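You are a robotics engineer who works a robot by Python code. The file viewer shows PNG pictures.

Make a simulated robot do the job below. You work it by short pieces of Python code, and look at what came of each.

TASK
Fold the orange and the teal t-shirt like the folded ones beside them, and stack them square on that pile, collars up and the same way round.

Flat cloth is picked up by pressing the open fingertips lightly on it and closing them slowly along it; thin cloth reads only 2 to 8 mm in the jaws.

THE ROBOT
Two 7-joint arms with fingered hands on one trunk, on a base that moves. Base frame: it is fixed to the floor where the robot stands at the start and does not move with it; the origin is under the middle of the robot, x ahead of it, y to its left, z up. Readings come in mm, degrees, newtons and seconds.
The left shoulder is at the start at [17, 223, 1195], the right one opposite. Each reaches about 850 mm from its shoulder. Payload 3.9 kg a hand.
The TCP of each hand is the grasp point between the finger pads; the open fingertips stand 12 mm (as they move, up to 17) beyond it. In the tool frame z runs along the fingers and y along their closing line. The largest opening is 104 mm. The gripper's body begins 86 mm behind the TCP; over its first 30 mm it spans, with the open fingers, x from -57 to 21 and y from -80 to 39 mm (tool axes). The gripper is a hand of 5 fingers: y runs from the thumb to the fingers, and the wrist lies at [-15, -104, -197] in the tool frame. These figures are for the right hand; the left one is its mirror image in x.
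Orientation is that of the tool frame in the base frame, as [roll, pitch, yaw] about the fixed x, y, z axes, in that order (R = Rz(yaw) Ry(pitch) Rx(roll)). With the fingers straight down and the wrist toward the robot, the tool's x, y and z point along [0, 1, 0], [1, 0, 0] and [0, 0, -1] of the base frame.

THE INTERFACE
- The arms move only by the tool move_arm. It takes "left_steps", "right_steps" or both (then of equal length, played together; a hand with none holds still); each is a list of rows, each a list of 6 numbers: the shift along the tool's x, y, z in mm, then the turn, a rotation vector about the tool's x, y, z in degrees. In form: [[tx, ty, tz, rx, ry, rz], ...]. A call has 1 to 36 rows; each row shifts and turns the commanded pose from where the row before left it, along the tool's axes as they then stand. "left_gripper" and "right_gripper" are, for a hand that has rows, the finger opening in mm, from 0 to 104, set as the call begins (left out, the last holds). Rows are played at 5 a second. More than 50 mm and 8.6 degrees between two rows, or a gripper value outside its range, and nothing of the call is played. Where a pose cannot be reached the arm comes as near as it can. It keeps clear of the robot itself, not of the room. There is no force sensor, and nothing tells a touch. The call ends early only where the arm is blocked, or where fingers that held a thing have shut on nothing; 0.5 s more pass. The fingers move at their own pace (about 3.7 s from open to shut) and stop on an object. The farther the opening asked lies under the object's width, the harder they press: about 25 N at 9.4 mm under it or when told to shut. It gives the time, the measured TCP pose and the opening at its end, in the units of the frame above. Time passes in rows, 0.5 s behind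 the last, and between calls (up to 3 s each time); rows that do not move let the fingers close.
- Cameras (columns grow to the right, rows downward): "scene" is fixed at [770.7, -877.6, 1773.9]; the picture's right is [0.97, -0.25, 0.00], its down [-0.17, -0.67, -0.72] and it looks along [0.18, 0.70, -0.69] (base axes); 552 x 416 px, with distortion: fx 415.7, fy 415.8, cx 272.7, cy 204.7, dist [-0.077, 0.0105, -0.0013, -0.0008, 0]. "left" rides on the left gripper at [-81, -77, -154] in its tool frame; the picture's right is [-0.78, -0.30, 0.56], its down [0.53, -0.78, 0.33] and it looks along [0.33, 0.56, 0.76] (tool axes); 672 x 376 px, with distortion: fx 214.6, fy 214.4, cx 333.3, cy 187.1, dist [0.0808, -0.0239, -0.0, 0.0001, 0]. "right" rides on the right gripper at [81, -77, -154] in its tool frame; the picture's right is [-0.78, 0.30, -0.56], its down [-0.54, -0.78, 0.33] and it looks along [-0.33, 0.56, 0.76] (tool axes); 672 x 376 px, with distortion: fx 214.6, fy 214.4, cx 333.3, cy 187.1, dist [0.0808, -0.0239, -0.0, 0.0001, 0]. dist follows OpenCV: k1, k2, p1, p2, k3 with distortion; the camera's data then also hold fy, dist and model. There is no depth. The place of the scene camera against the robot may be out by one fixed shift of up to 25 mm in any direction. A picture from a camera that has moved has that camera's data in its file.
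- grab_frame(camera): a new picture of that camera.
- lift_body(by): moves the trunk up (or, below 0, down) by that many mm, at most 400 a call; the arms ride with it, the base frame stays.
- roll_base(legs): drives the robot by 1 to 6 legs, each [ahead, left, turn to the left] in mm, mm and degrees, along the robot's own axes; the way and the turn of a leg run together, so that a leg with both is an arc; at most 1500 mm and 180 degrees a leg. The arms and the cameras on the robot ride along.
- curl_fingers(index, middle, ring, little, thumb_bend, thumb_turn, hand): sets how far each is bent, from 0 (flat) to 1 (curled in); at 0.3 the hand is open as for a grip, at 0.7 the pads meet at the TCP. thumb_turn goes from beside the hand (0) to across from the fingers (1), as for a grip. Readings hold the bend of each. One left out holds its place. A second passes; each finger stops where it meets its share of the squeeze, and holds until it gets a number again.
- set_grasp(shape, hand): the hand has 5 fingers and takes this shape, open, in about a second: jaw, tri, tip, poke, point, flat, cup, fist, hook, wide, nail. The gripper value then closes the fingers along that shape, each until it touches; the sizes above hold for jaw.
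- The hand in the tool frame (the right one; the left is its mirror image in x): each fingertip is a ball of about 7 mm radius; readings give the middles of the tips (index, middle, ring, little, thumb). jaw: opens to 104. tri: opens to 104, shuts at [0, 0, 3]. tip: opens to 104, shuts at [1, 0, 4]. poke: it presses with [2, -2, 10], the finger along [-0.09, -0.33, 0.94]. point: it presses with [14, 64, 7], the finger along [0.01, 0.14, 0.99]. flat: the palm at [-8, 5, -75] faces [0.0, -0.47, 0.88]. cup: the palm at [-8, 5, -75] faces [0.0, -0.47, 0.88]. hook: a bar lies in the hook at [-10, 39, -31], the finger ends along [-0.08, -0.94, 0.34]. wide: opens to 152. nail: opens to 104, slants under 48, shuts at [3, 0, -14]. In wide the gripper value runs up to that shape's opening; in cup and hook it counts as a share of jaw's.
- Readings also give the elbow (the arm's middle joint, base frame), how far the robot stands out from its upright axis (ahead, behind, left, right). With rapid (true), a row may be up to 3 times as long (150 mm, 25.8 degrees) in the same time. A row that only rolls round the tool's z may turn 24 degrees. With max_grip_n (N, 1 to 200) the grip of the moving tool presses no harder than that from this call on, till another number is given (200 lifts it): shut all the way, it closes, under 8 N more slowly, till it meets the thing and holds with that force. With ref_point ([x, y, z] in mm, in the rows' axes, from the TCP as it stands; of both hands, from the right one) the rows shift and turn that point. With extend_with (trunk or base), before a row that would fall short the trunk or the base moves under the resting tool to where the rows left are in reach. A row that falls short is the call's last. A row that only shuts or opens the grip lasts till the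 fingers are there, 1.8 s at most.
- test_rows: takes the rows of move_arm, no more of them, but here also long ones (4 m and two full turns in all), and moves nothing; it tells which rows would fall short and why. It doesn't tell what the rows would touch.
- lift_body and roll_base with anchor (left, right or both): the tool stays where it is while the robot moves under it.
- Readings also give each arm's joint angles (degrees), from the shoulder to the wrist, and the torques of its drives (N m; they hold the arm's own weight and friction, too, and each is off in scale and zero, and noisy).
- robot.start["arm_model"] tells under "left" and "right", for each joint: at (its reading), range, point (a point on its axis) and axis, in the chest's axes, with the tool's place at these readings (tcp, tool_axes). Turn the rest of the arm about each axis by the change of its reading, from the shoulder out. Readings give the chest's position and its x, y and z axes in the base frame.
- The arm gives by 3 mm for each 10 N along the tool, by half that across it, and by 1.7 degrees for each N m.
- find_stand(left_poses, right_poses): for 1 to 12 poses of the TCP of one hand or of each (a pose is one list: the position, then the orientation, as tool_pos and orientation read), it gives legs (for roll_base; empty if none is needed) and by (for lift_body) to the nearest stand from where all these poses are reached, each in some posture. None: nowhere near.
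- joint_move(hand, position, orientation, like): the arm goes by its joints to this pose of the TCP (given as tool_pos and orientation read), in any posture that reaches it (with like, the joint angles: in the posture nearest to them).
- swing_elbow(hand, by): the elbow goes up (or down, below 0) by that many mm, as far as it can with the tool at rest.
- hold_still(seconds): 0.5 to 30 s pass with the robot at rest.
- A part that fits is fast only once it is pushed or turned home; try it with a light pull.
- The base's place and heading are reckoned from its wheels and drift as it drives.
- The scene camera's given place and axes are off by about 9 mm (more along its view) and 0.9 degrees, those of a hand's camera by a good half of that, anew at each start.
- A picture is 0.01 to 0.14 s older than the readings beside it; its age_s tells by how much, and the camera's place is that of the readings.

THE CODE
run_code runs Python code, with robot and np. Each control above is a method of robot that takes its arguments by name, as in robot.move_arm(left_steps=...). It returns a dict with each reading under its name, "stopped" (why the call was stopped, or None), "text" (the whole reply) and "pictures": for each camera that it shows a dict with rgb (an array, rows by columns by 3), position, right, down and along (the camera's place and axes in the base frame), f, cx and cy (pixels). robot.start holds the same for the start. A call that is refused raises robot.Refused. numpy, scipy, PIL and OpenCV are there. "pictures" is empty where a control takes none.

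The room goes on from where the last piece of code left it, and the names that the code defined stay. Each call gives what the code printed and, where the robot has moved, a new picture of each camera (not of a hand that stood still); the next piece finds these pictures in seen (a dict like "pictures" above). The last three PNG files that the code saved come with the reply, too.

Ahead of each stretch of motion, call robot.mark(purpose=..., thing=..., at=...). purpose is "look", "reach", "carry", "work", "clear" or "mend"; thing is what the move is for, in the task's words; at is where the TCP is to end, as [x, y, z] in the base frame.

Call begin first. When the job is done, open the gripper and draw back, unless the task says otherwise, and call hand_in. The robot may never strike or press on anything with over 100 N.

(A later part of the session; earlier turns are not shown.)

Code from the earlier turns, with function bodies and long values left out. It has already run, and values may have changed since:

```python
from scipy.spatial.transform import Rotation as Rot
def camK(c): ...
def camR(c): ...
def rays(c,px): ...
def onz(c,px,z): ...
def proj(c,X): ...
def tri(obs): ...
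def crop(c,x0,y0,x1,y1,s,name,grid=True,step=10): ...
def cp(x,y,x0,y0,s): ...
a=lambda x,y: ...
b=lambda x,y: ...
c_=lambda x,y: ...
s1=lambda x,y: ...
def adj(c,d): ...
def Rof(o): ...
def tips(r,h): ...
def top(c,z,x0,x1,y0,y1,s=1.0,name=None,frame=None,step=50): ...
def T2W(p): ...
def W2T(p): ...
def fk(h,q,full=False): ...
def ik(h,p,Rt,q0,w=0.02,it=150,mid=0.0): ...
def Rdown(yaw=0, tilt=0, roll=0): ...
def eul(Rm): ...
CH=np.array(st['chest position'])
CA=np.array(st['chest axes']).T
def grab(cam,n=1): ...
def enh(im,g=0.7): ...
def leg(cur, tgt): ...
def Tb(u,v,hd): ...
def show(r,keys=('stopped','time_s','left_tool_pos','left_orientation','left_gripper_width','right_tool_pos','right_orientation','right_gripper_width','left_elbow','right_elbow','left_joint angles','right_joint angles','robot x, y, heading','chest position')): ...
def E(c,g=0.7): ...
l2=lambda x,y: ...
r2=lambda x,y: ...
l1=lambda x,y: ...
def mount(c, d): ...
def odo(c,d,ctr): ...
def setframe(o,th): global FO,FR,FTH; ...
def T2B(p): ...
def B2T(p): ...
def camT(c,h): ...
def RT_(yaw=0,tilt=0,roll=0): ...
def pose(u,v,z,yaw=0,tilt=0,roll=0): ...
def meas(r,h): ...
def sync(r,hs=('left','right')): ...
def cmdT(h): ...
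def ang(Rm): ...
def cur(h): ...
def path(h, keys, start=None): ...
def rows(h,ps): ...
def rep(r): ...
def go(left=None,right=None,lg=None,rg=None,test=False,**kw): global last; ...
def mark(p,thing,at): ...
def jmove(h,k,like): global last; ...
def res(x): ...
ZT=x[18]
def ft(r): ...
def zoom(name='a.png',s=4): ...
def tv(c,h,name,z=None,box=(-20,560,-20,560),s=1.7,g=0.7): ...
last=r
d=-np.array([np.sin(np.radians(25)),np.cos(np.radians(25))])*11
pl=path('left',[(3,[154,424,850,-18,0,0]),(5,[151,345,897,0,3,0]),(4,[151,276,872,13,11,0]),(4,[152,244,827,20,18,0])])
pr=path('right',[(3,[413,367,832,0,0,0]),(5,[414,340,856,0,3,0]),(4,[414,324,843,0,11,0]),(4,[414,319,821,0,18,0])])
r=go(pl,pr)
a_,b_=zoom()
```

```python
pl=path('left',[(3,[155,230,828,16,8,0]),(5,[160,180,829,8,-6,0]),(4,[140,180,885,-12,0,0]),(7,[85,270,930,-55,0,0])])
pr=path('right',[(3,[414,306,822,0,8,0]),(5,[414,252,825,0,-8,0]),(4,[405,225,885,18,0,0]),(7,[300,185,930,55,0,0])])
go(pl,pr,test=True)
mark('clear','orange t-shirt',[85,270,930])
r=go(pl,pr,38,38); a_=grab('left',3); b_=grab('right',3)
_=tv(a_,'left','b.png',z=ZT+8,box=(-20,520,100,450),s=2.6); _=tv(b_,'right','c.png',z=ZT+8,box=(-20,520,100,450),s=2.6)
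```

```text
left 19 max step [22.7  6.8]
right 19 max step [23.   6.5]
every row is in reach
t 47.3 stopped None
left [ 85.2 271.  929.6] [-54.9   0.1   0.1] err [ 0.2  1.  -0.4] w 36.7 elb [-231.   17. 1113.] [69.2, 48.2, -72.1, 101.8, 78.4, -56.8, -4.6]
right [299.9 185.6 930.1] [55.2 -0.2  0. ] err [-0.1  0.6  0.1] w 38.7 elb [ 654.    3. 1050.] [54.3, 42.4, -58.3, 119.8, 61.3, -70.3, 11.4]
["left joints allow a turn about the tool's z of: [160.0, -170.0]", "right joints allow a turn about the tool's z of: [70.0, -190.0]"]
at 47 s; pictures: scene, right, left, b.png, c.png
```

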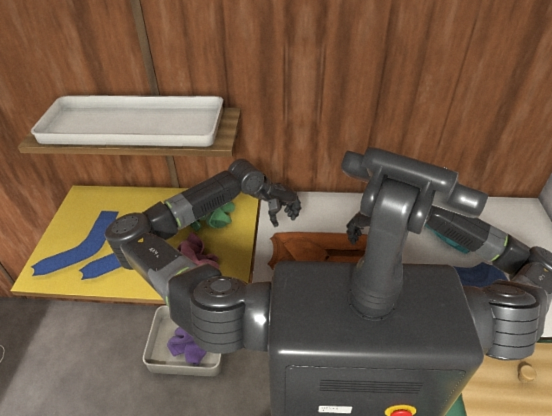

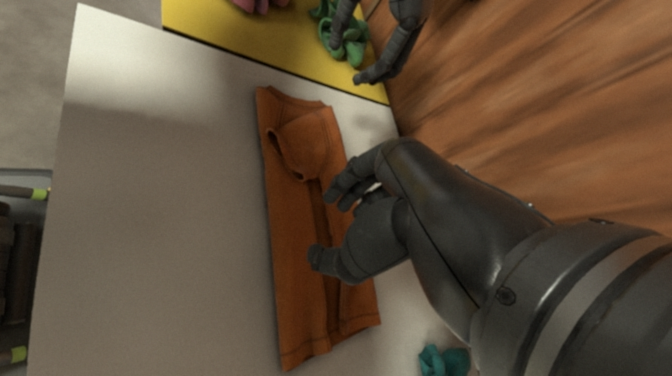

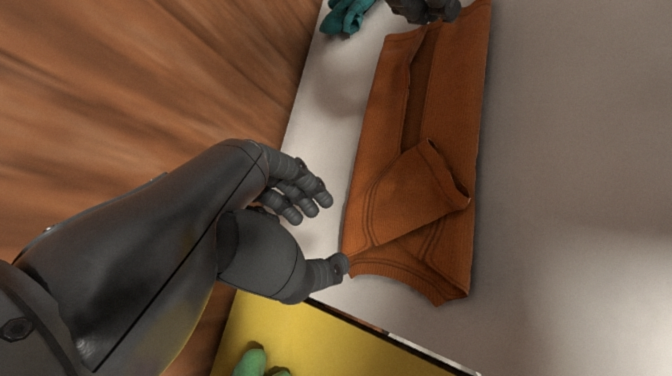

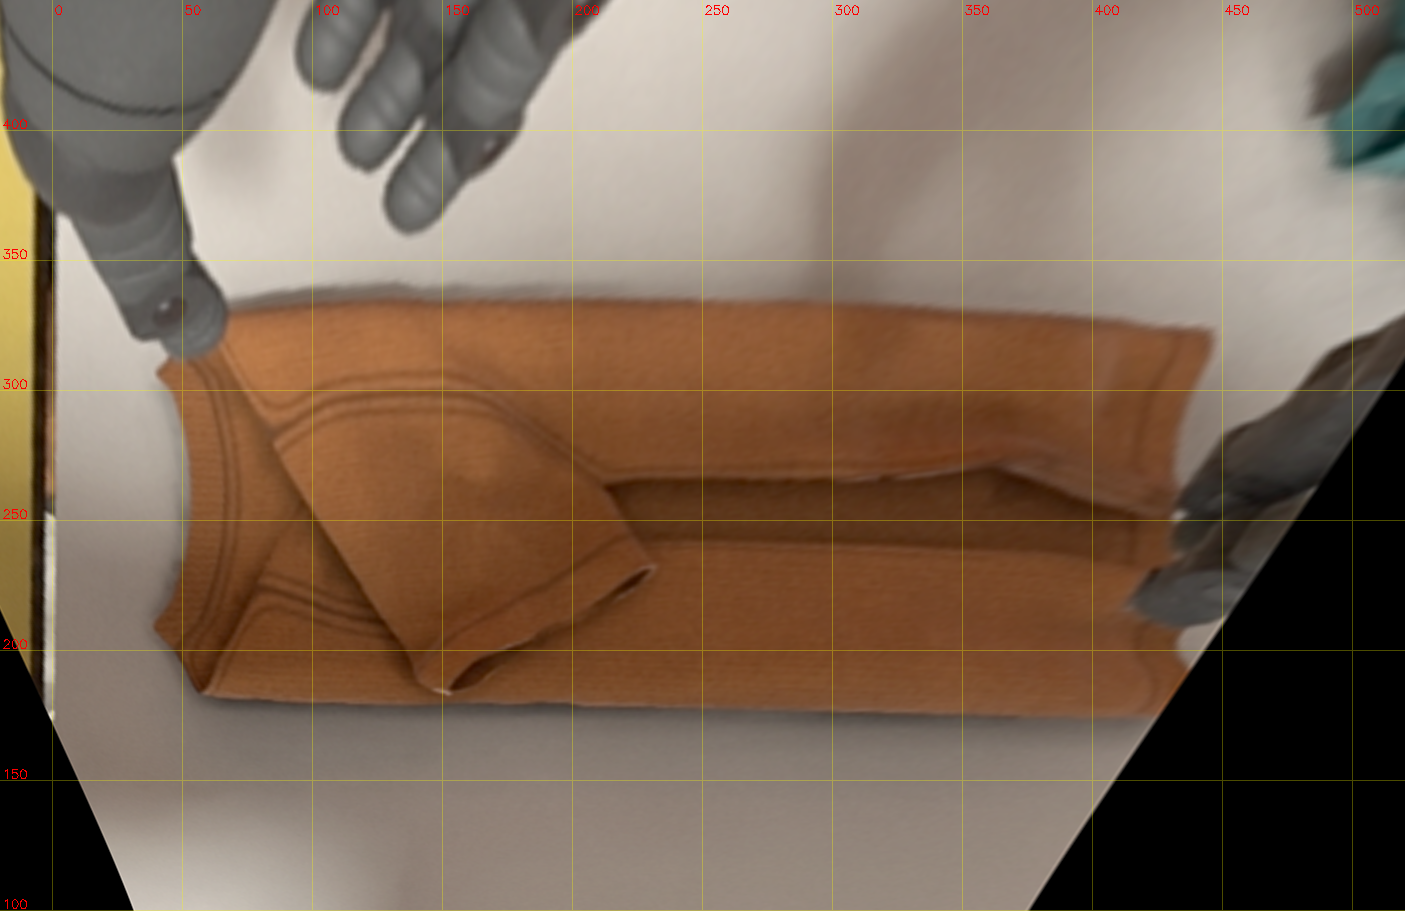

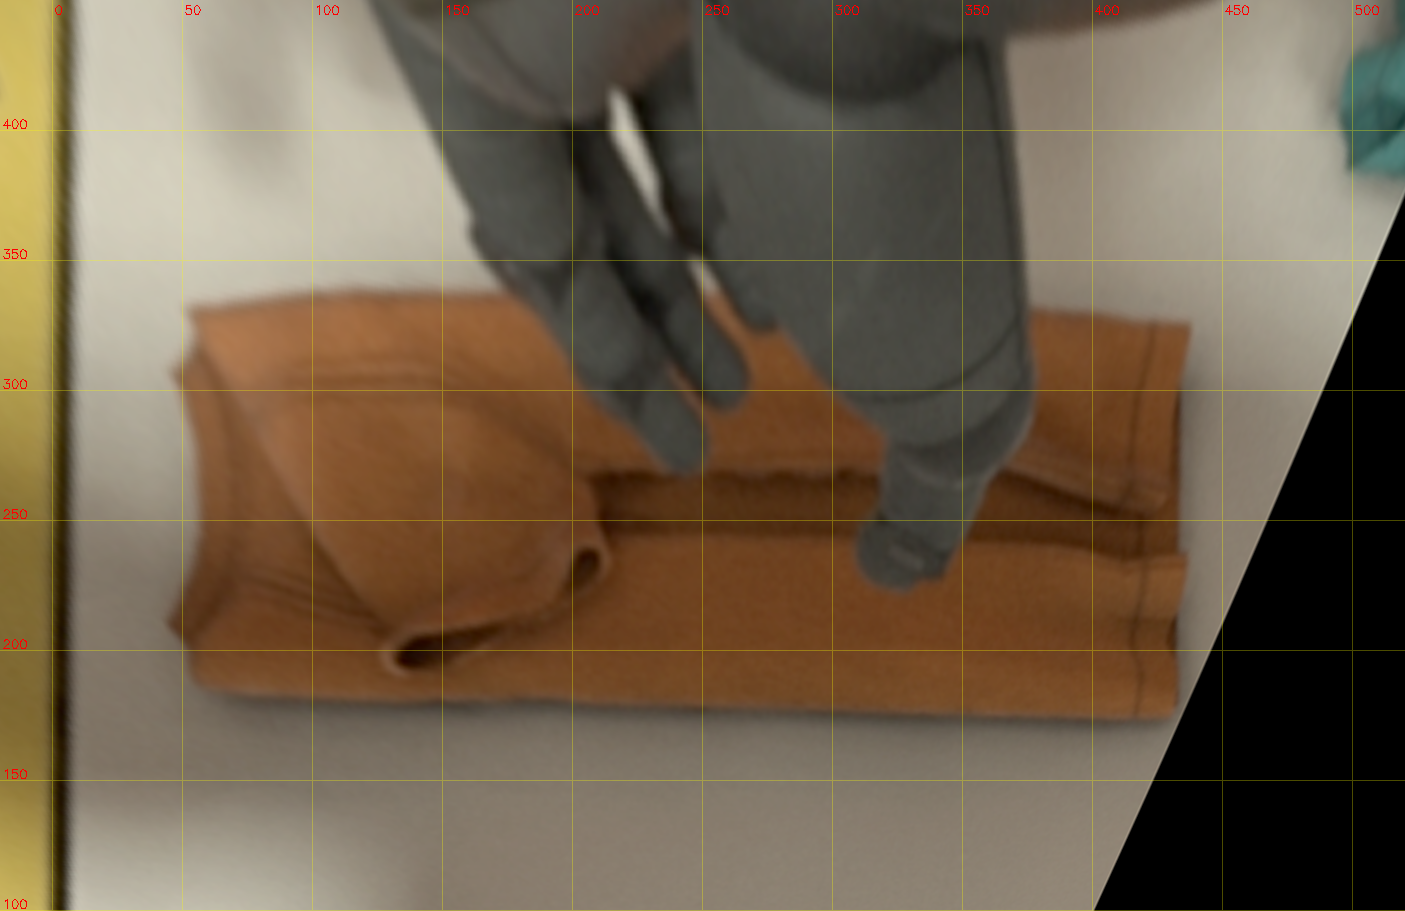

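```python
def chest(stand):
    Rz=Rot.from_euler('z',stand[2],degrees=True).as_matrix(); return Rz@CH+np.r_[stand[:2],0],Rz@CA
def solve(h,stand,k,q0=None):
    c,A=chest(stand); p,Rm=pose(*k); best=None
    for q in ([q0] if q0 is not None else [])+[[50,30,-60,90,30,-70,50],[60,50,-60,90,70,-60,0],[40,10,-70,90,0,-90,100]]:
        q,e1,e2,el=ik(h,A.T@(p-c),A.T@Rm,q,mid=0.05)
        if best is None or e1+5*e2<best[0]-1: best=(e1+5*e2,q,A@el+c)
        if best[0]<2: break
    return best
def chk(stand,Ks):
    q={'left':last['left_joint angles'],'right':last['right_joint angles']}
    for n,kl,kr in Ks:
        s=n.ljust(6)
        for h,k in(('left',kl),('right',kr)):
            if k is None: continue
            e,qq,el=solve(h,stand,k,q[h]); q[h]=qq; s+=' | %s e%.0f %s elb %s'%(h[0],e,np.round(qq).astype(int),np.round(el).astype(int))
        print(s)
Ks=[('K1',[74,314,812,-80,0,0],[76,200,812,82,0,0]),('K2',[246,314,950,-90,0,0],[246,200,950,90,0,0]),('K3',[398,312,830,-98,-15,0],[398,198,830,96,15,0]),
('K4',[405,312,815,-115,0,0],[405,196,815,-62,0,0]),('K5',[330,312,1050,-115,0,0],[330,196,1050,-62,0,0]),('K6',[585,25,1050,-17,0,0],[703,43,1050,36,0,0]),('K7',[563,170,850,-17,0,0],[681,188,850,36,0,0])]
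for stand in [(190,-219,62),(180,-219,52)]:
    print(stand); chk(stand,Ks)
print(B2T([*last['robot x, y, heading'][:2],0]),last['robot x, y, heading'][2]-FTH)
```

```text
(190, -219, 62)
K1     | l e0 [ 41  74 -62  96 102 -41 -46] elb [-236  114 1116] | r e55 [ 57 -19 -80  53  76 -59 -44] elb [ 403  -26 1028]
K2     | l e0 [ 63  51 -58  96  89 -66 -26] elb [-123  189 1099] | r e0 [ 72   0 -70  74  94 -78 -50] elb [ 526  -26 1092]
K3     | l e0 [ 66  14 -68  56  74 -70 -35] elb [  84  191 1066] | r e0 [ 60   8 -59  47 102 -89 -95] elb [ 553  -72 1031]
K4     | l e0 [ 61  13 -57  47  86 -70 -68] elb [  82  180 1042] | r e0 [  31   -6  -47   87  -20 -104   74] elb [ 430 -133  920]
K5     | l e0 [ 78  31 -54  73  97 -88 -47] elb [   0  224 1137] | r e0 [ 104   -3  -93   91   73 -108  124] elb [ 511  -10 1266]
K6     | l e91 [103 -19 -91  70  66 -98 104] elb [ 252  105 1256] | r e0 [ 89  69 -78  90 115 -73 -44] elb [ 723 -326 1194]
K7     | l e0 [ 74 -13 -94  60  37 -81  92] elb [ 223  122 1097] | r e0 [ 65  38 -67  57 100 -61 -57] elb [ 675 -178 1083]
(180, -219, 52)
K1     | l e0 [ 37  88 -69 103 113 -27 -51] elb [-229  151 1175] | r e184 [ 57 -19 -84  49  80 -61 -50] elb [ 423  -67 1026]
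K2     | l e0 [ 56  66 -54 104  90 -61 -22] elb [-137  213 1119] | r e0 [ 74 -11 -72  62  96 -80 -59] elb [ 488  -52 1104]
K3     | l e0 [ 63  28 -65  68  73 -70 -27] elb [  68  226 1059] | r e1 [  69  -17  -41    7   80  -96 -116] elb [ 460  -45 1092]
K4     | l e0 [ 56  28 -55  61  87 -67 -60] elb [  58  214 1032] | r e0 [  46   -6  -68   79    2 -101   87] elb [ 468 -127  970]
K5     | l e0 [ 74  45 -51  84  99 -86 -41] elb [ -13  253 1132] | r e0 [  99  -12  -88   84   64 -108  114] elb [ 491  -42 1239]
K6     | l e0 [  95  -17  -84   74   56 -108  105] elb [ 294  104 1217] | r e0 [ 86  51 -71  77 110 -79 -48] elb [ 693 -316 1179]
K7     | l e0 [ 72  -2 -90  68  35 -86  96] elb [ 229  156 1087] | r e0 [ 70  16 -60  32  94 -69 -70] elb [ 610 -151 1087]
[ 221.674906   -219.32473173    0.        ] 89.78081644344775
at 47 s; pictures: none, as the robot has not moved
```

```python
sync(last)
pl=path('left',[(8,[73,199,850,-86,0,0]),(3,[73,199,812,-86,0,0]),(8,[246,199,950,-90,0,0]),(8,[398,197,830,-94,-15,0]),(4,[460,197,830,-94,0,0])])
pr=path('right',[(8,[76,313,850,76,0,0]),(3,[76,313,812,76,0,0]),(8,[246,313,950,88,0,0]),(8,[398,311,830,96,15,0]),(4,[460,311,830,96,0,0])])
go(pl,pr,test=True)
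chk((221.7,-219.3,89.8),[('K1',[73,199,812,-86,0,0],[76,313,812,76,0,0]),('K2',[246,199,950,-90,0,0],[246,313,950,88,0,0]),('K3',[398,197,830,-94,-15,0],[398,311,830,96,15,0])])
```

```text
left 31 max step [38.   6.5]
right 31 max step [54.3  5.5]
every row is in reach
K1     | l e0 [ 51  48 -68  97  91 -57 -51] elb [-232  -17 1051] | r e0 [ 62  -7 -65  44  71 -55 -38] elb [ 386   81 1042]
K2     | l e0 [ 69  25 -69  99  85 -69 -24] elb [-124   82 1085] | r e0 [ 69  19 -59  71  88 -77 -46] elb [ 537   93 1086]
K3     | l e0 [ 66 -10 -80  61  71 -69 -27] elb [  74   89 1061] | r e0 [ 54  27 -45  49 102 -85 -91] elb [ 583   43 1027]
at 47 s; pictures: scene
```

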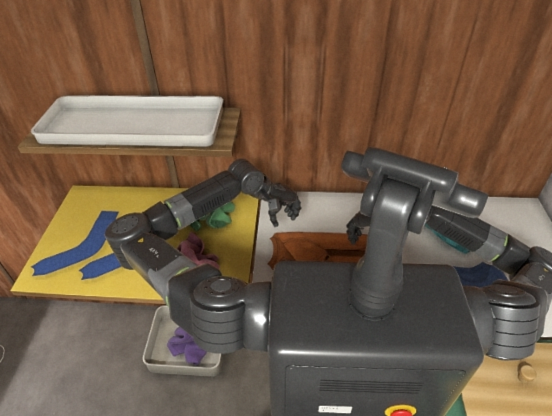

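```python
pl=path('left',[(6,[73,199,872,-84,0,0]),(5,[73,199,826,-86,0,0]),(3,[73,199,811.5,-86,0,0])])
pr=path('right',[(5,[190,295,895,70,0,0]),(6,[76,311,828,77,0,0]),(3,[76,311,811.5,77,0,0])])
go(pl,pr,test=True)
mark('reach','orange t-shirt',[73,199,812])
r=go(pl,pr); ft(r); _=zoom()
```

```text
left 14 max step [20.9  7.1]
right 14 max step [38.4  3.7]
every row is in reach
t 50.7 stopped None
left [ 73.3 198.2 814.5] [-86.1   0.5  -0.1] err [ 0.3 -0.8  3. ] w 36.7 elb [-236.  -11. 1069.] [56.6, 49.3, -75.1, 96.8, 95.0, -53.6, -51.0]
right [ 75.2 311.7 814.6] [76.9 -0.1 -0.2] err [-0.8  0.7  3.1] w 39.0 elb [ 394.   91. 1063.] [66.5, -5.8, -77.3, 44.1, 83.4, -50.7, -37.2]
["left joints allow a turn about the tool's z of: [90.0, -130.0]", "right joints allow a turn about the tool's z of: [80.0, -10.0]"]
left [[-5.8, 25.9, 4.3], [10.7, 25.6, 3.8], [27.2, 26.3, 0.2], [42.6, 28.9, -11.3], [-0.6, -26.9, 3.3]] [0.56, 0.56, 0.56, 0.55, 0.56, 1.0] [10.88, 3.73, 5.26, 1.95, -0.17, 0.3, -0.11]
right [[5.7, 25.7, 3.7], [-10.9, 26.0, 4.0], [-28.3, 27.1, -0.5], [-42.4, 28.8, -11.8], [-0.3, -27.5, 2.7]] [0.55, 0.55, 0.55, 0.56, 0.55, 1.0] [14.94, -2.89, 2.52, 2.27, 0.03, 0.37, 0.03]
at 51 s; pictures: scene, right, left, a.png
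```

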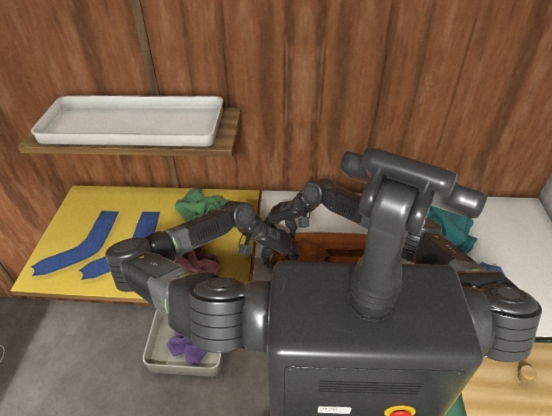

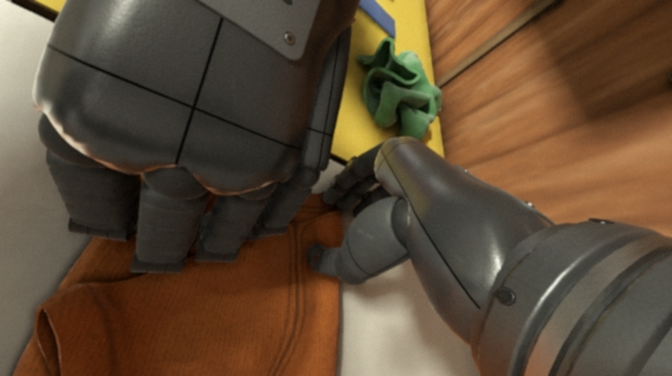

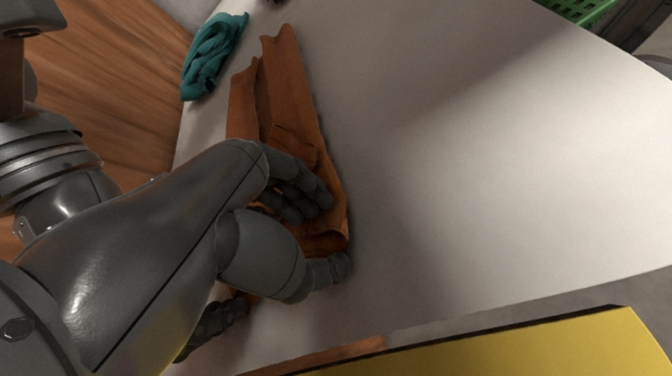

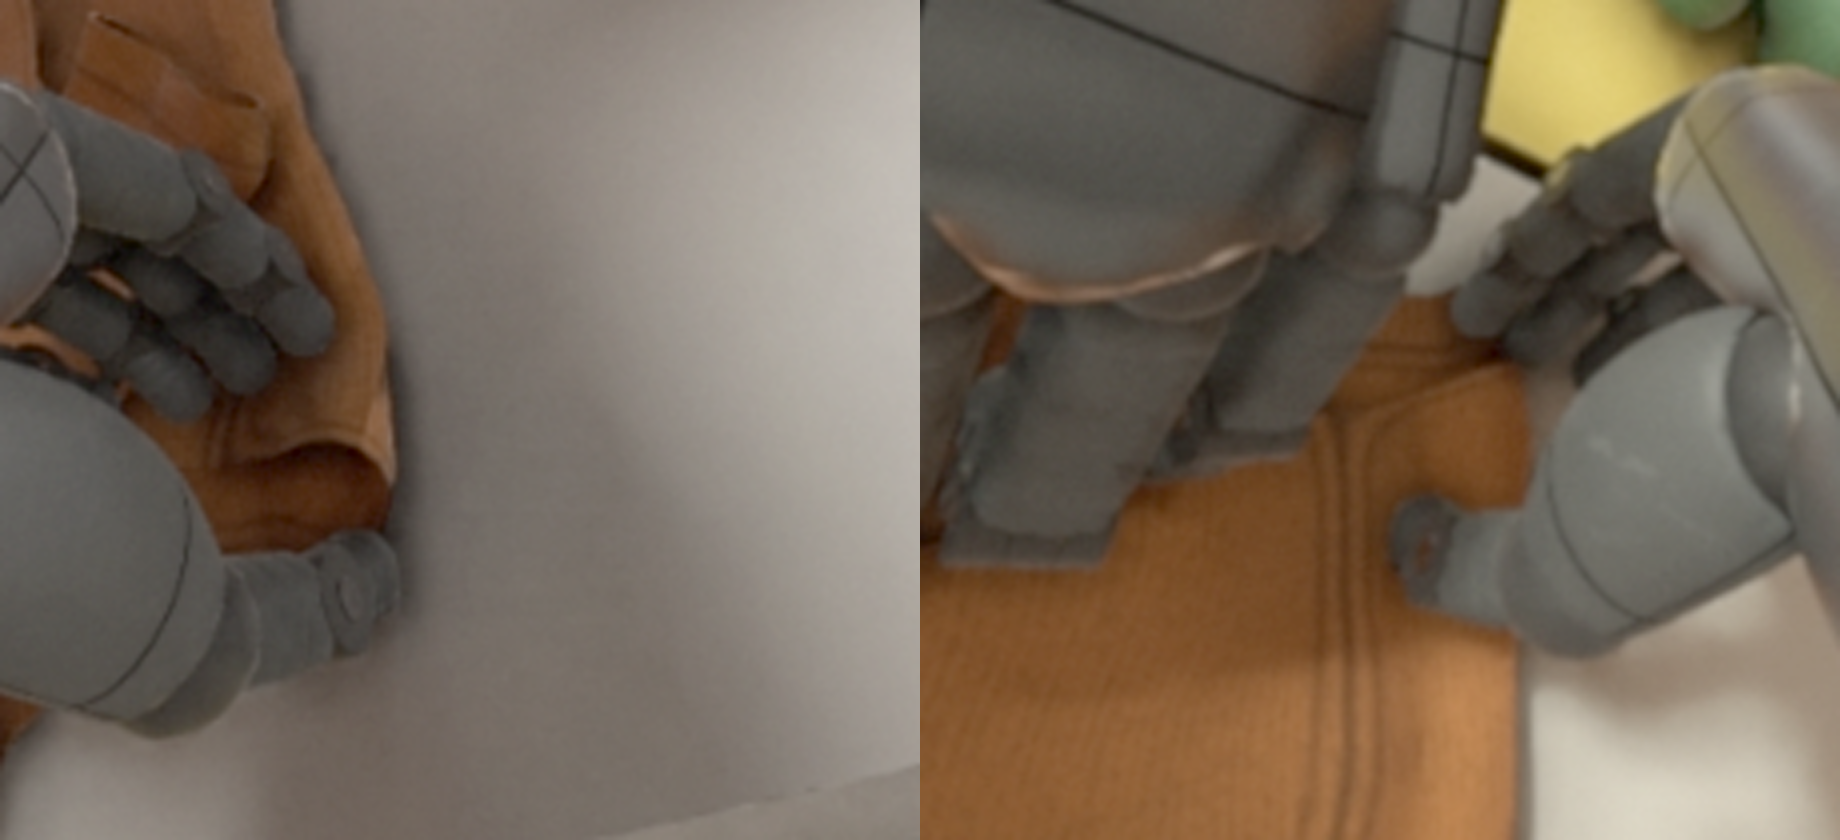

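```python
pl=path('left',[(5,[84,199.5,811,-86,0,0]),(3,[84,199.5,811,-86,0,0])]); pr=path('right',[(5,[87,309,811,77,0,0]),(3,[87,309,811,77,0,0])])
mark('work','orange t-shirt',[84,199,812])
r=go(pl,pr,0,0); ft(r)
assert not r['stopped']
pl=path('left',[(2,[94,199,830,-86,0,0]),(4,[140,198,885,-88,0,0])]); pr=path('right',[(2,[96,310,830,78,0,0]),(4,[140,311,885,81,0,0])])
mark('work','orange t-shirt',[140,198,885])
r=go(pl,pr); ft(r); _=zoom()
```

```text
t 52.9 stopped None
left [ 85.2 199.8 815.1] [-86.1   0.5   0.2] err [1.2 0.3 4.1] w 0.0 elb [-231.   -5. 1066.] [57.0, 48.0, -75.4, 97.0, 93.6, -53.4, -49.0]
right [ 85.3 309.9 814.9] [76.9 -0.  -0.2] err [-1.7  0.9  3.9] w 0.0 elb [ 409.   97. 1068.] [68.1, -3.1, -81.7, 47.5, 87.0, -48.9, -35.6]
["left joints allow a turn about the tool's z of: [80.0, -130.0]", "right joints allow a turn about the tool's z of: [80.0, -20.0]"]
left [[-7.5, 6.4, 5.9], [11.6, 4.7, 4.0], [27.0, -0.1, 0.7], [42.9, 2.4, -12.3], [1.4, -5.9, 3.6]] [0.68, 0.71, 0.71, 0.72, 0.7, 1.0] [9.53, 4.42, 3.89, 1.24, -0.23, -0.35, -0.11]
right [[7.7, -0.2, 2.9], [-9.7, 3.0, 3.7], [-28.2, 0.7, 1.0], [-43.4, 1.6, -12.3], [-0.8, -14.9, 1.8]] [0.71, 0.71, 0.71, 0.72, 0.66, 1.0] [13.55, -1.44, 2.13, 1.7, -0.06, 0.3, -0.1]
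t 54.7 stopped None
left [139.3 197.1 885.3] [-88.    0.   -0.1] err [-0.7 -0.9  0.3] w 0.0 elb [-209.   27. 1088.] [65.2, 43.1, -75.3, 102.6, 91.7, -59.2, -36.5]
right [140.3 311.6 884.7] [80.8  0.3 -0.3] err [ 0.3  0.6 -0.3] w 0.0 elb [ 475.  108. 1099.] [73.7, 8.5, -80.0, 62.6, 91.0, -55.9, -34.7]
["left joints allow a turn about the tool's z of: [80.0, -180.0]", "right joints allow a turn about the tool's z of: [90.0, -30.0]"]
left [[-7.5, 6.4, 5.9], [11.9, 3.7, 4.4], [27.1, -1.3, 1.3], [43.2, 0.9, -11.5], [0.1, -3.7, 2.9]] [0.68, 0.71, 0.72, 0.72, 0.7, 1.0] [13.63, 1.58, 7.74, 2.76, 0.51, 0.59, -0.02]
right [[6.9, 2.4, 4.1], [-11.7, 2.2, 4.2], [-28.2, 0.7, 1.0], [-43.4, 1.6, -12.3], [0.0, -11.9, 2.7]] [0.7, 0.71, 0.71, 0.72, 0.67, 1.0] [18.19, -1.44, 5.61, 2.44, 0.36, 0.55, -0.05]
at 55 s; pictures: scene, right, left, a.png
```

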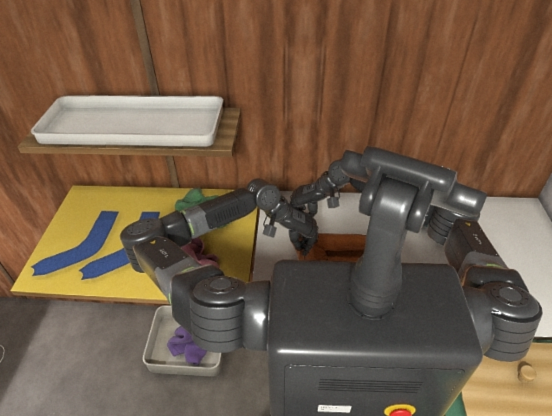

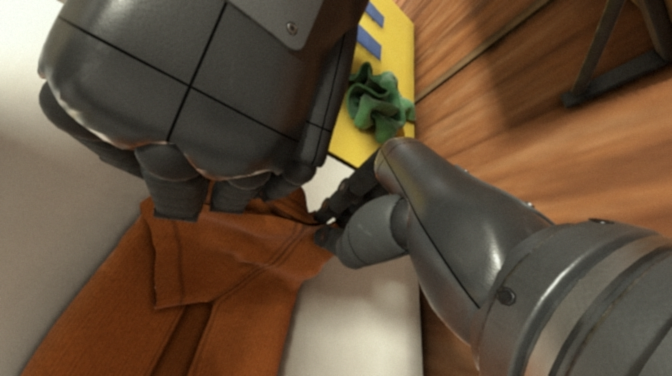

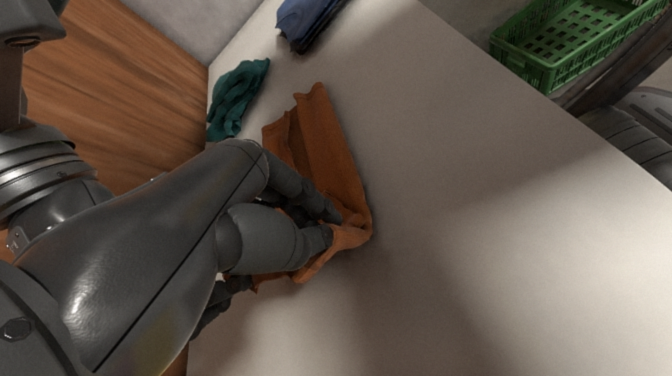

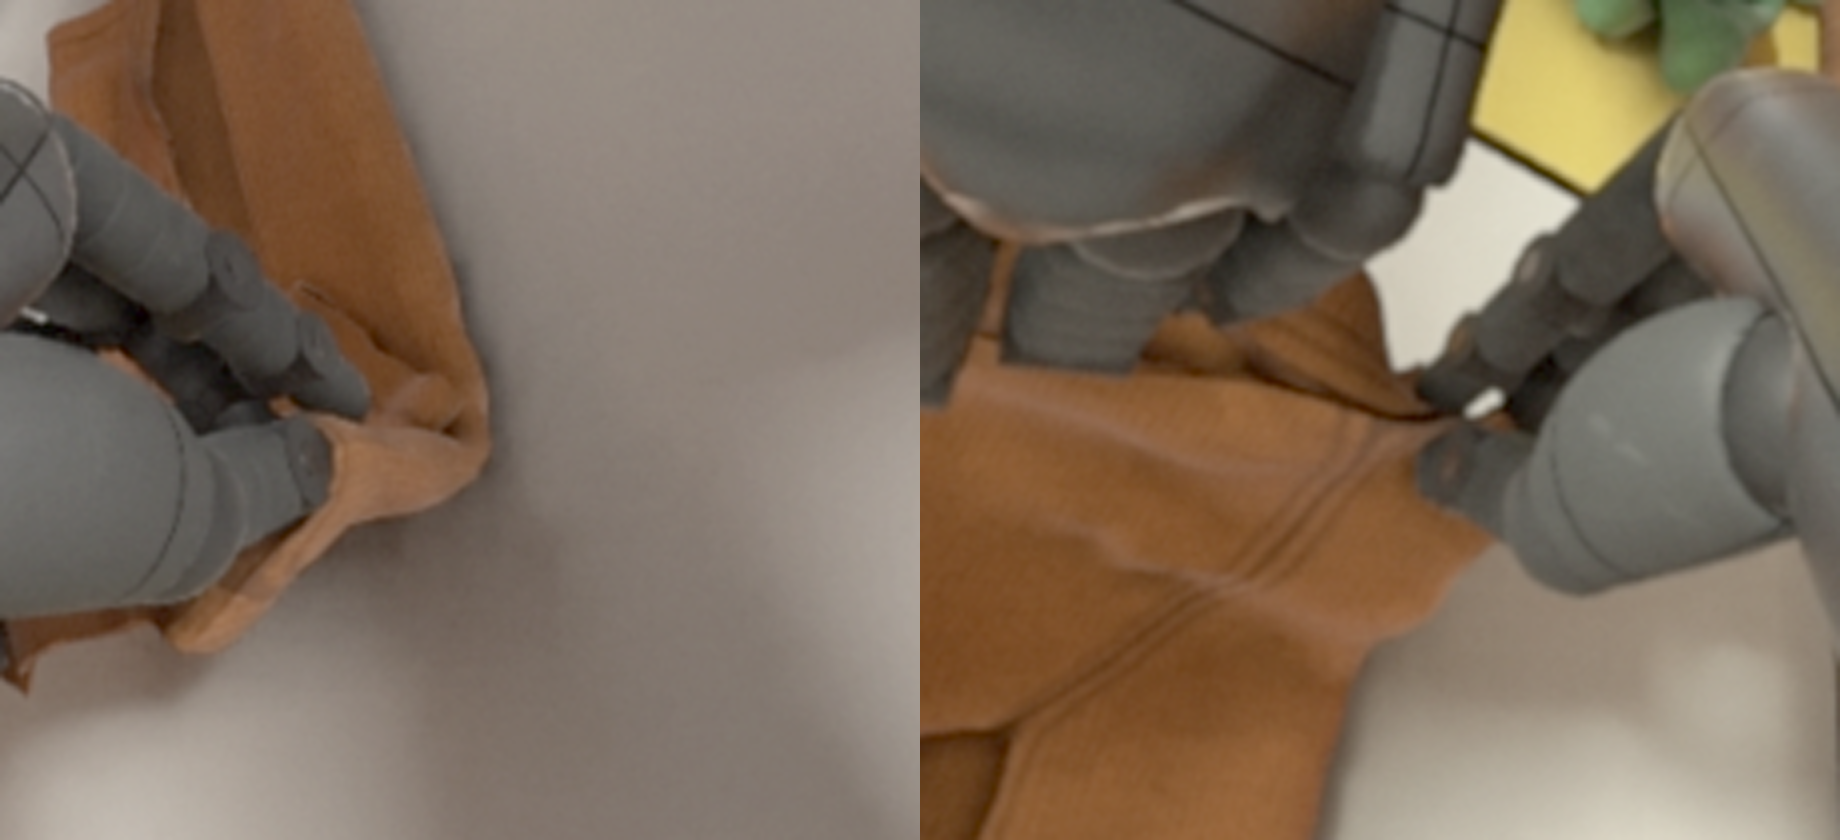

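```python
pl=path('left',[(5,[240,196,955,-90,0,0]),(5,[345,194,905,-92,-10,0]),(4,[394,192,836,-94,-18,0])])
pr=path('right',[(5,[240,309,955,88,0,0]),(5,[345,307,905,93,10,0]),(4,[394,305,836,97,18,0])])
go(pl,pr,test=True)
mark('work','orange t-shirt',[394,192,836])
r=go(pl,pr); a_,b_=zoom()
_=tv(a_,'left','b.png',z=ZT+12,box=(150,560,100,420),s=2.6); _=tv(b_,'right','c.png',z=ZT+12,box=(150,560,100,420),s=2.6)
```

```text
left 14 max step [30.9  2.7]
right 14 max step [30.9  2.8]
every row is in reach
t 58.9 stopped None
left [393.6 190.7 835.5] [-94.2 -17.9  -0.1] err [-0.4 -1.3 -0.5] w 0.0 elb [  72.  102. 1093.] [73.1, -9.2, -90.1, 62.8, 79.8, -66.5, -23.0]
right [394.8 305.5 835.2] [96.8 18.2 -0.1] err [ 0.8  0.5 -0.8] w 0.0 elb [ 605.   45. 1051.] [59.8, 31.9, -61.9, 50.4, 119.4, -78.7, -94.0]
["left joints allow a turn about the tool's z of: [30.0, -90.0]", "right joints allow a turn about the tool's z of: [60.0, -30.0]"]
at 59 s; pictures: scene, right, left, a.png, b.png, c.png
```

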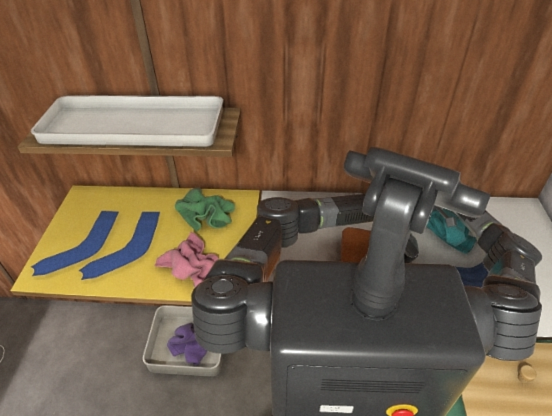

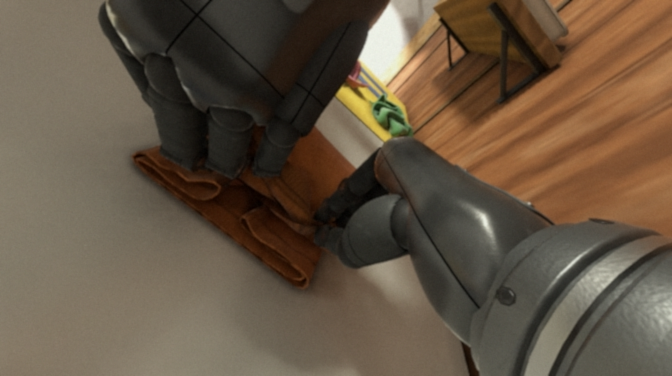

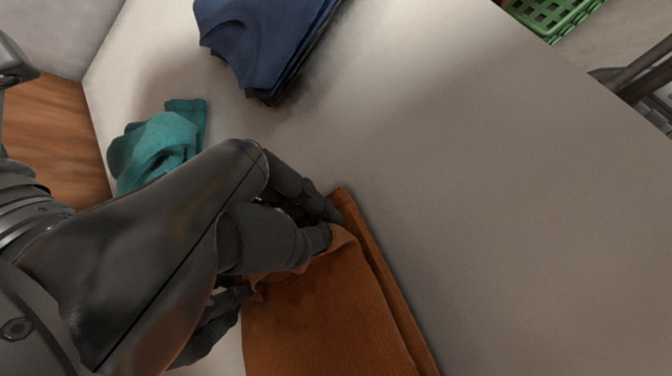

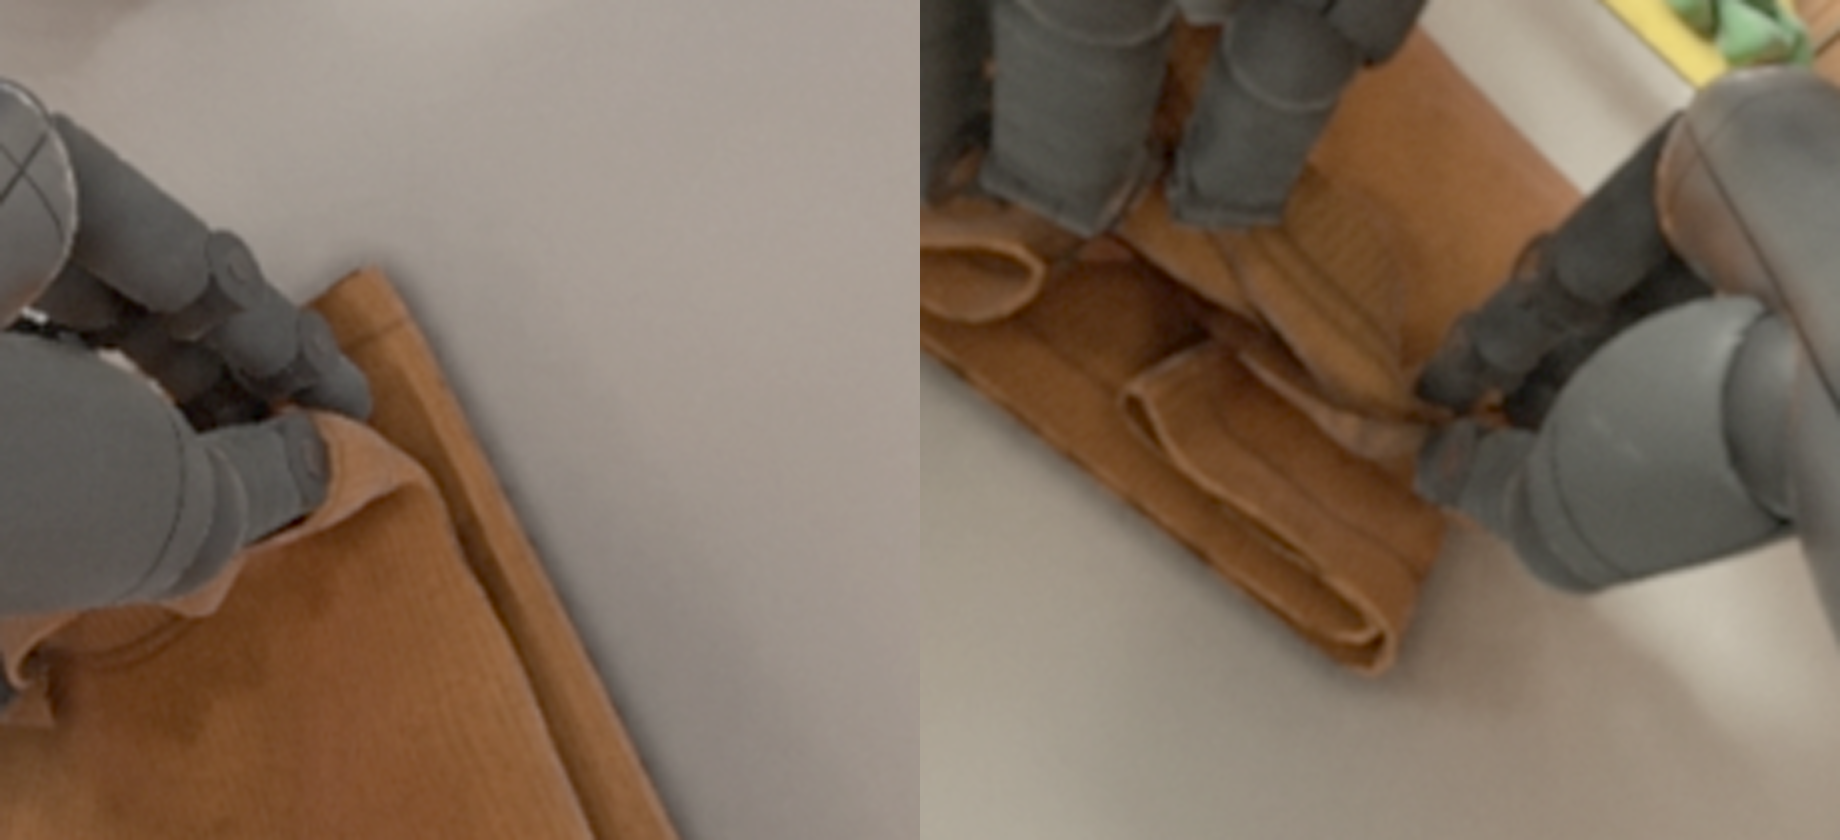

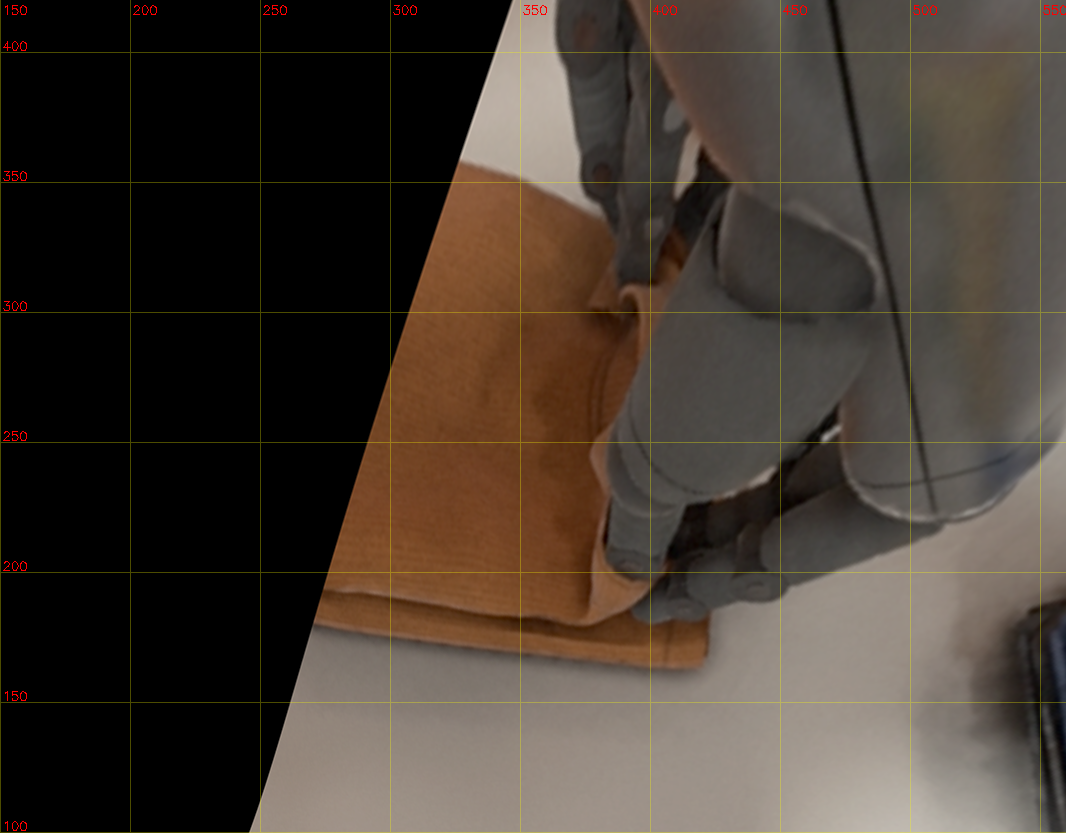

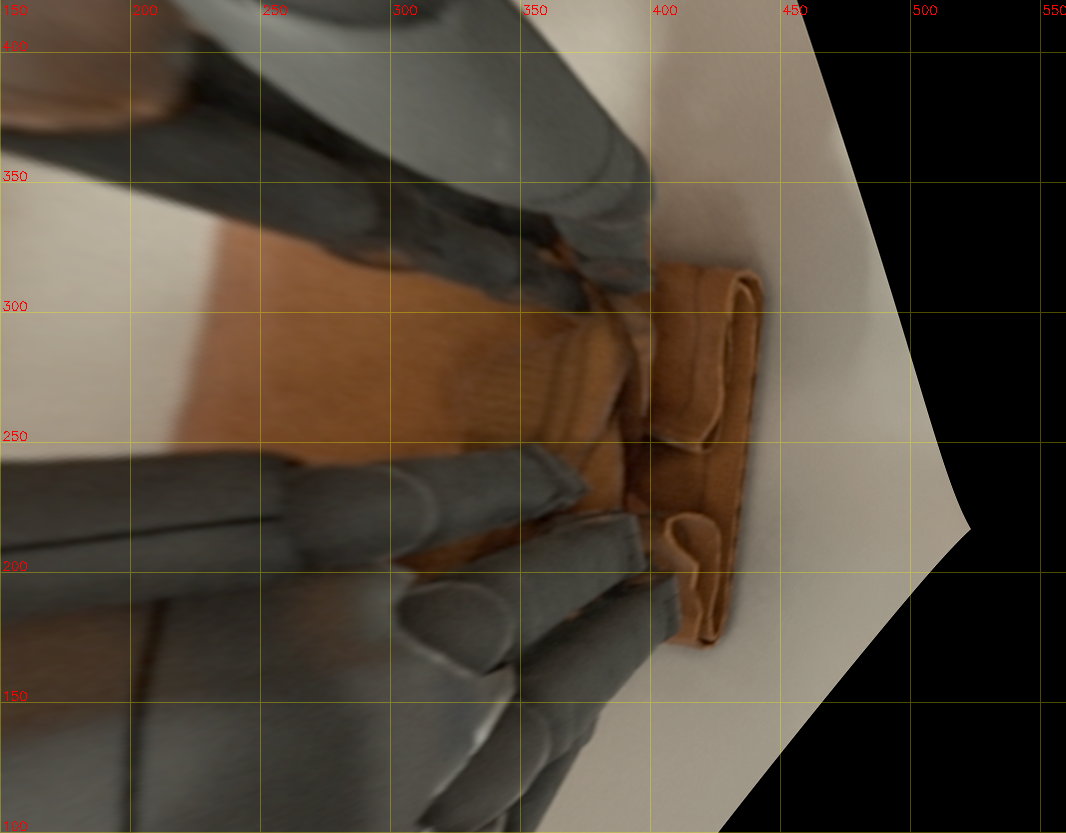

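```python
pl=path('left',[(3,[389,185,832,-96,-18,0])]); pr=path('right',[(3,[404,298,832,90,18,0])])
mark('work','orange t-shirt',[389,185,832])
r=go(pl,pr)
pl=path('left',[(3,[404,183.5,832,-96,-8,0]),(6,[470,177,830,-96,0,0]),(3,[470,172,880,-90,0,0]),(9,[220,150,960,-45,0,0])])
pr=path('right',[(3,[419,296.5,831,88,8,0]),(6,[484,290,830,84,0,0]),(3,[488,292,880,80,0,0]),(9,[420,250,950,20,0,0])])
go(pl,pr,test=True)
mark('clear','orange t-shirt',[220,150,960])
r=go(pl[:12],pr[:12],38,38)
r=go(pl[12:],pr[12:],None,104); a_=grab('left',3); b_=grab('right',3)
_=tv(a_,'left','b.png',z=ZT+16,box=(180,520,100,400),s=3.5); _=tv(b_,'right','c.png',z=ZT+16,box=(180,520,100,400),s=3.5)
```

```text
t 60.4 stopped None
left [388.6 183.7 831.9] [-96.3 -18.   -0.1] err [-0.4 -1.3 -0.1] w 0.0 elb [  67.  102. 1090.] [72.6, -8.1, -90.5, 64.9, 79.7, -66.6, -23.9]
right [404.5 298.2 831.7] [90.2 18.3  0.2] err [ 0.5  0.2 -0.3] w 0.0 elb [ 631.   23. 1049.] [56.9, 37.6, -62.6, 58.9, 121.0, -70.8, -88.7]
["left joints allow a turn about the tool's z of: [30.0, -100.0]", "right joints allow a turn about the tool's z of: [50.0, -80.0]"]
left 21 max step [47.2  7. ]
right 21 max step [21.6 10.3]
every row is in reach
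t 64.2 stopped None
left [470.  171.1 879.9] [-90.2  -0.2  -0.1] err [ 0.  -0.9 -0.1] w 39.0 elb [  74.   97. 1083.] [70.7, -9.5, -84.2, 68.1, 77.6, -54.9, -16.6]
right [487.9 291.5 879.8] [79.9  0.1  0. ] err [-0.1 -0.5 -0.2] w 39.4 elb [ 686.   -0. 1103.] [65.5, 50.3, -68.8, 75.0, 107.4, -68.3, -65.6]
["left joints allow a turn about the tool's z of: [40.0, -80.0]", "right joints allow a turn about the tool's z of: [100.0, -110.0]"]
Traceback (most recent call last):
  File "code32", line 10, in <module>
    r=go(pl[12:],pr[12:],None,104); a_=grab('left',3); b_=grab('right',3)
  File "code15", line 44, in go
    r=robot.move_arm(**a,**kw); last=r; CMD.update(end); rep(r)
Refused: row 7 steps farther than a row can; nothing moved
at 64 s; pictures: scene, right, left
```

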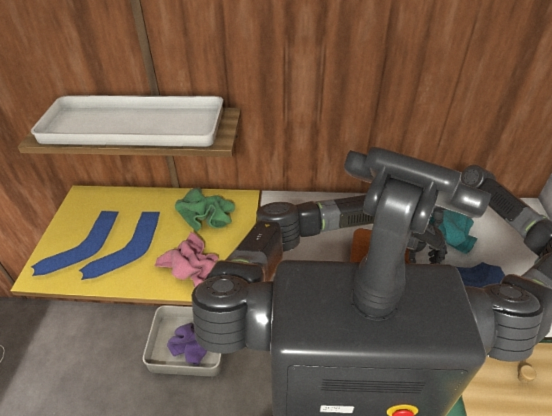

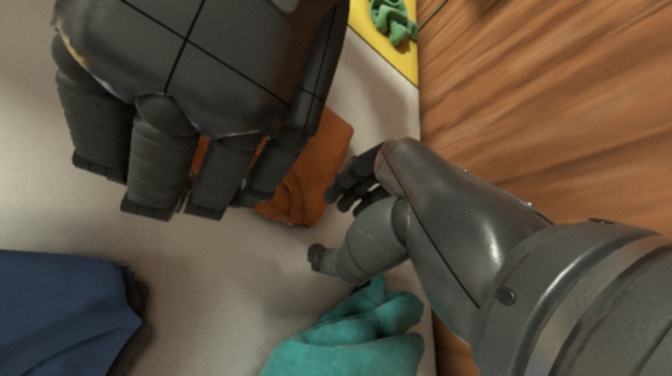

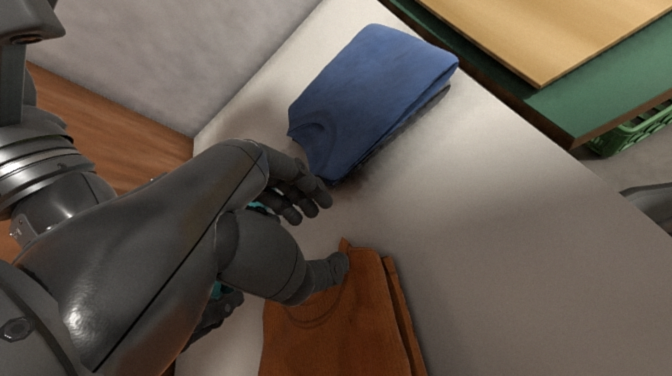

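```python
Lp=camT(grab('left',4),'left'); Rp=camT(grab('right',4),'right')
pl=path('left',[(7,[300,140,935,-68,0,0]),(8,[190,130,945,-38,0,0])])
pr=path('right',[(7,[430,275,925,30,0,0]),(8,[345,250,900,-28,0,0])])
go(pl,pr,test=True)
mark('reach','orange t-shirt',[345,250,900])
r=go(pl,pr,None,104); a_=grab('left',3); b_=grab('right',3)
_=tv(a_,'left','b.png',z=ZT+16,box=(180,520,100,400),s=3.5); _=tv(b_,'right','c.png',z=ZT+16,box=(180,520,100,400),s=3.5)
```

```text
left 15 max step [31.3  4. ]
right 15 max step [14.3  7.3]
every row is in reach
t 68.6 stopped None
left [189.  129.9 945.7] [-38.1  -0.2  -0.1] err [-1.  -0.1  0.7] w 39.0 elb [-188.   52. 1103.] [70.7, 38.3, -80.0, 133.4, 45.8, -77.2, 55.8]
right [344.9 250.7 899.7] [-28.1   0.2   0.2] err [-0.1  0.7 -0.3] w 99.1 elb [ 597.   59. 1070.] [65.2, 30.8, -77.3, 110.9, 31.3, -103.6, 97.5]
["left joints allow a turn about the tool's z of: [170.0, -100.0]", "right joints allow a turn about the tool's z of: [80.0, -250.0]"]
at 69 s; pictures: scene, right, left, b.png, c.png
```

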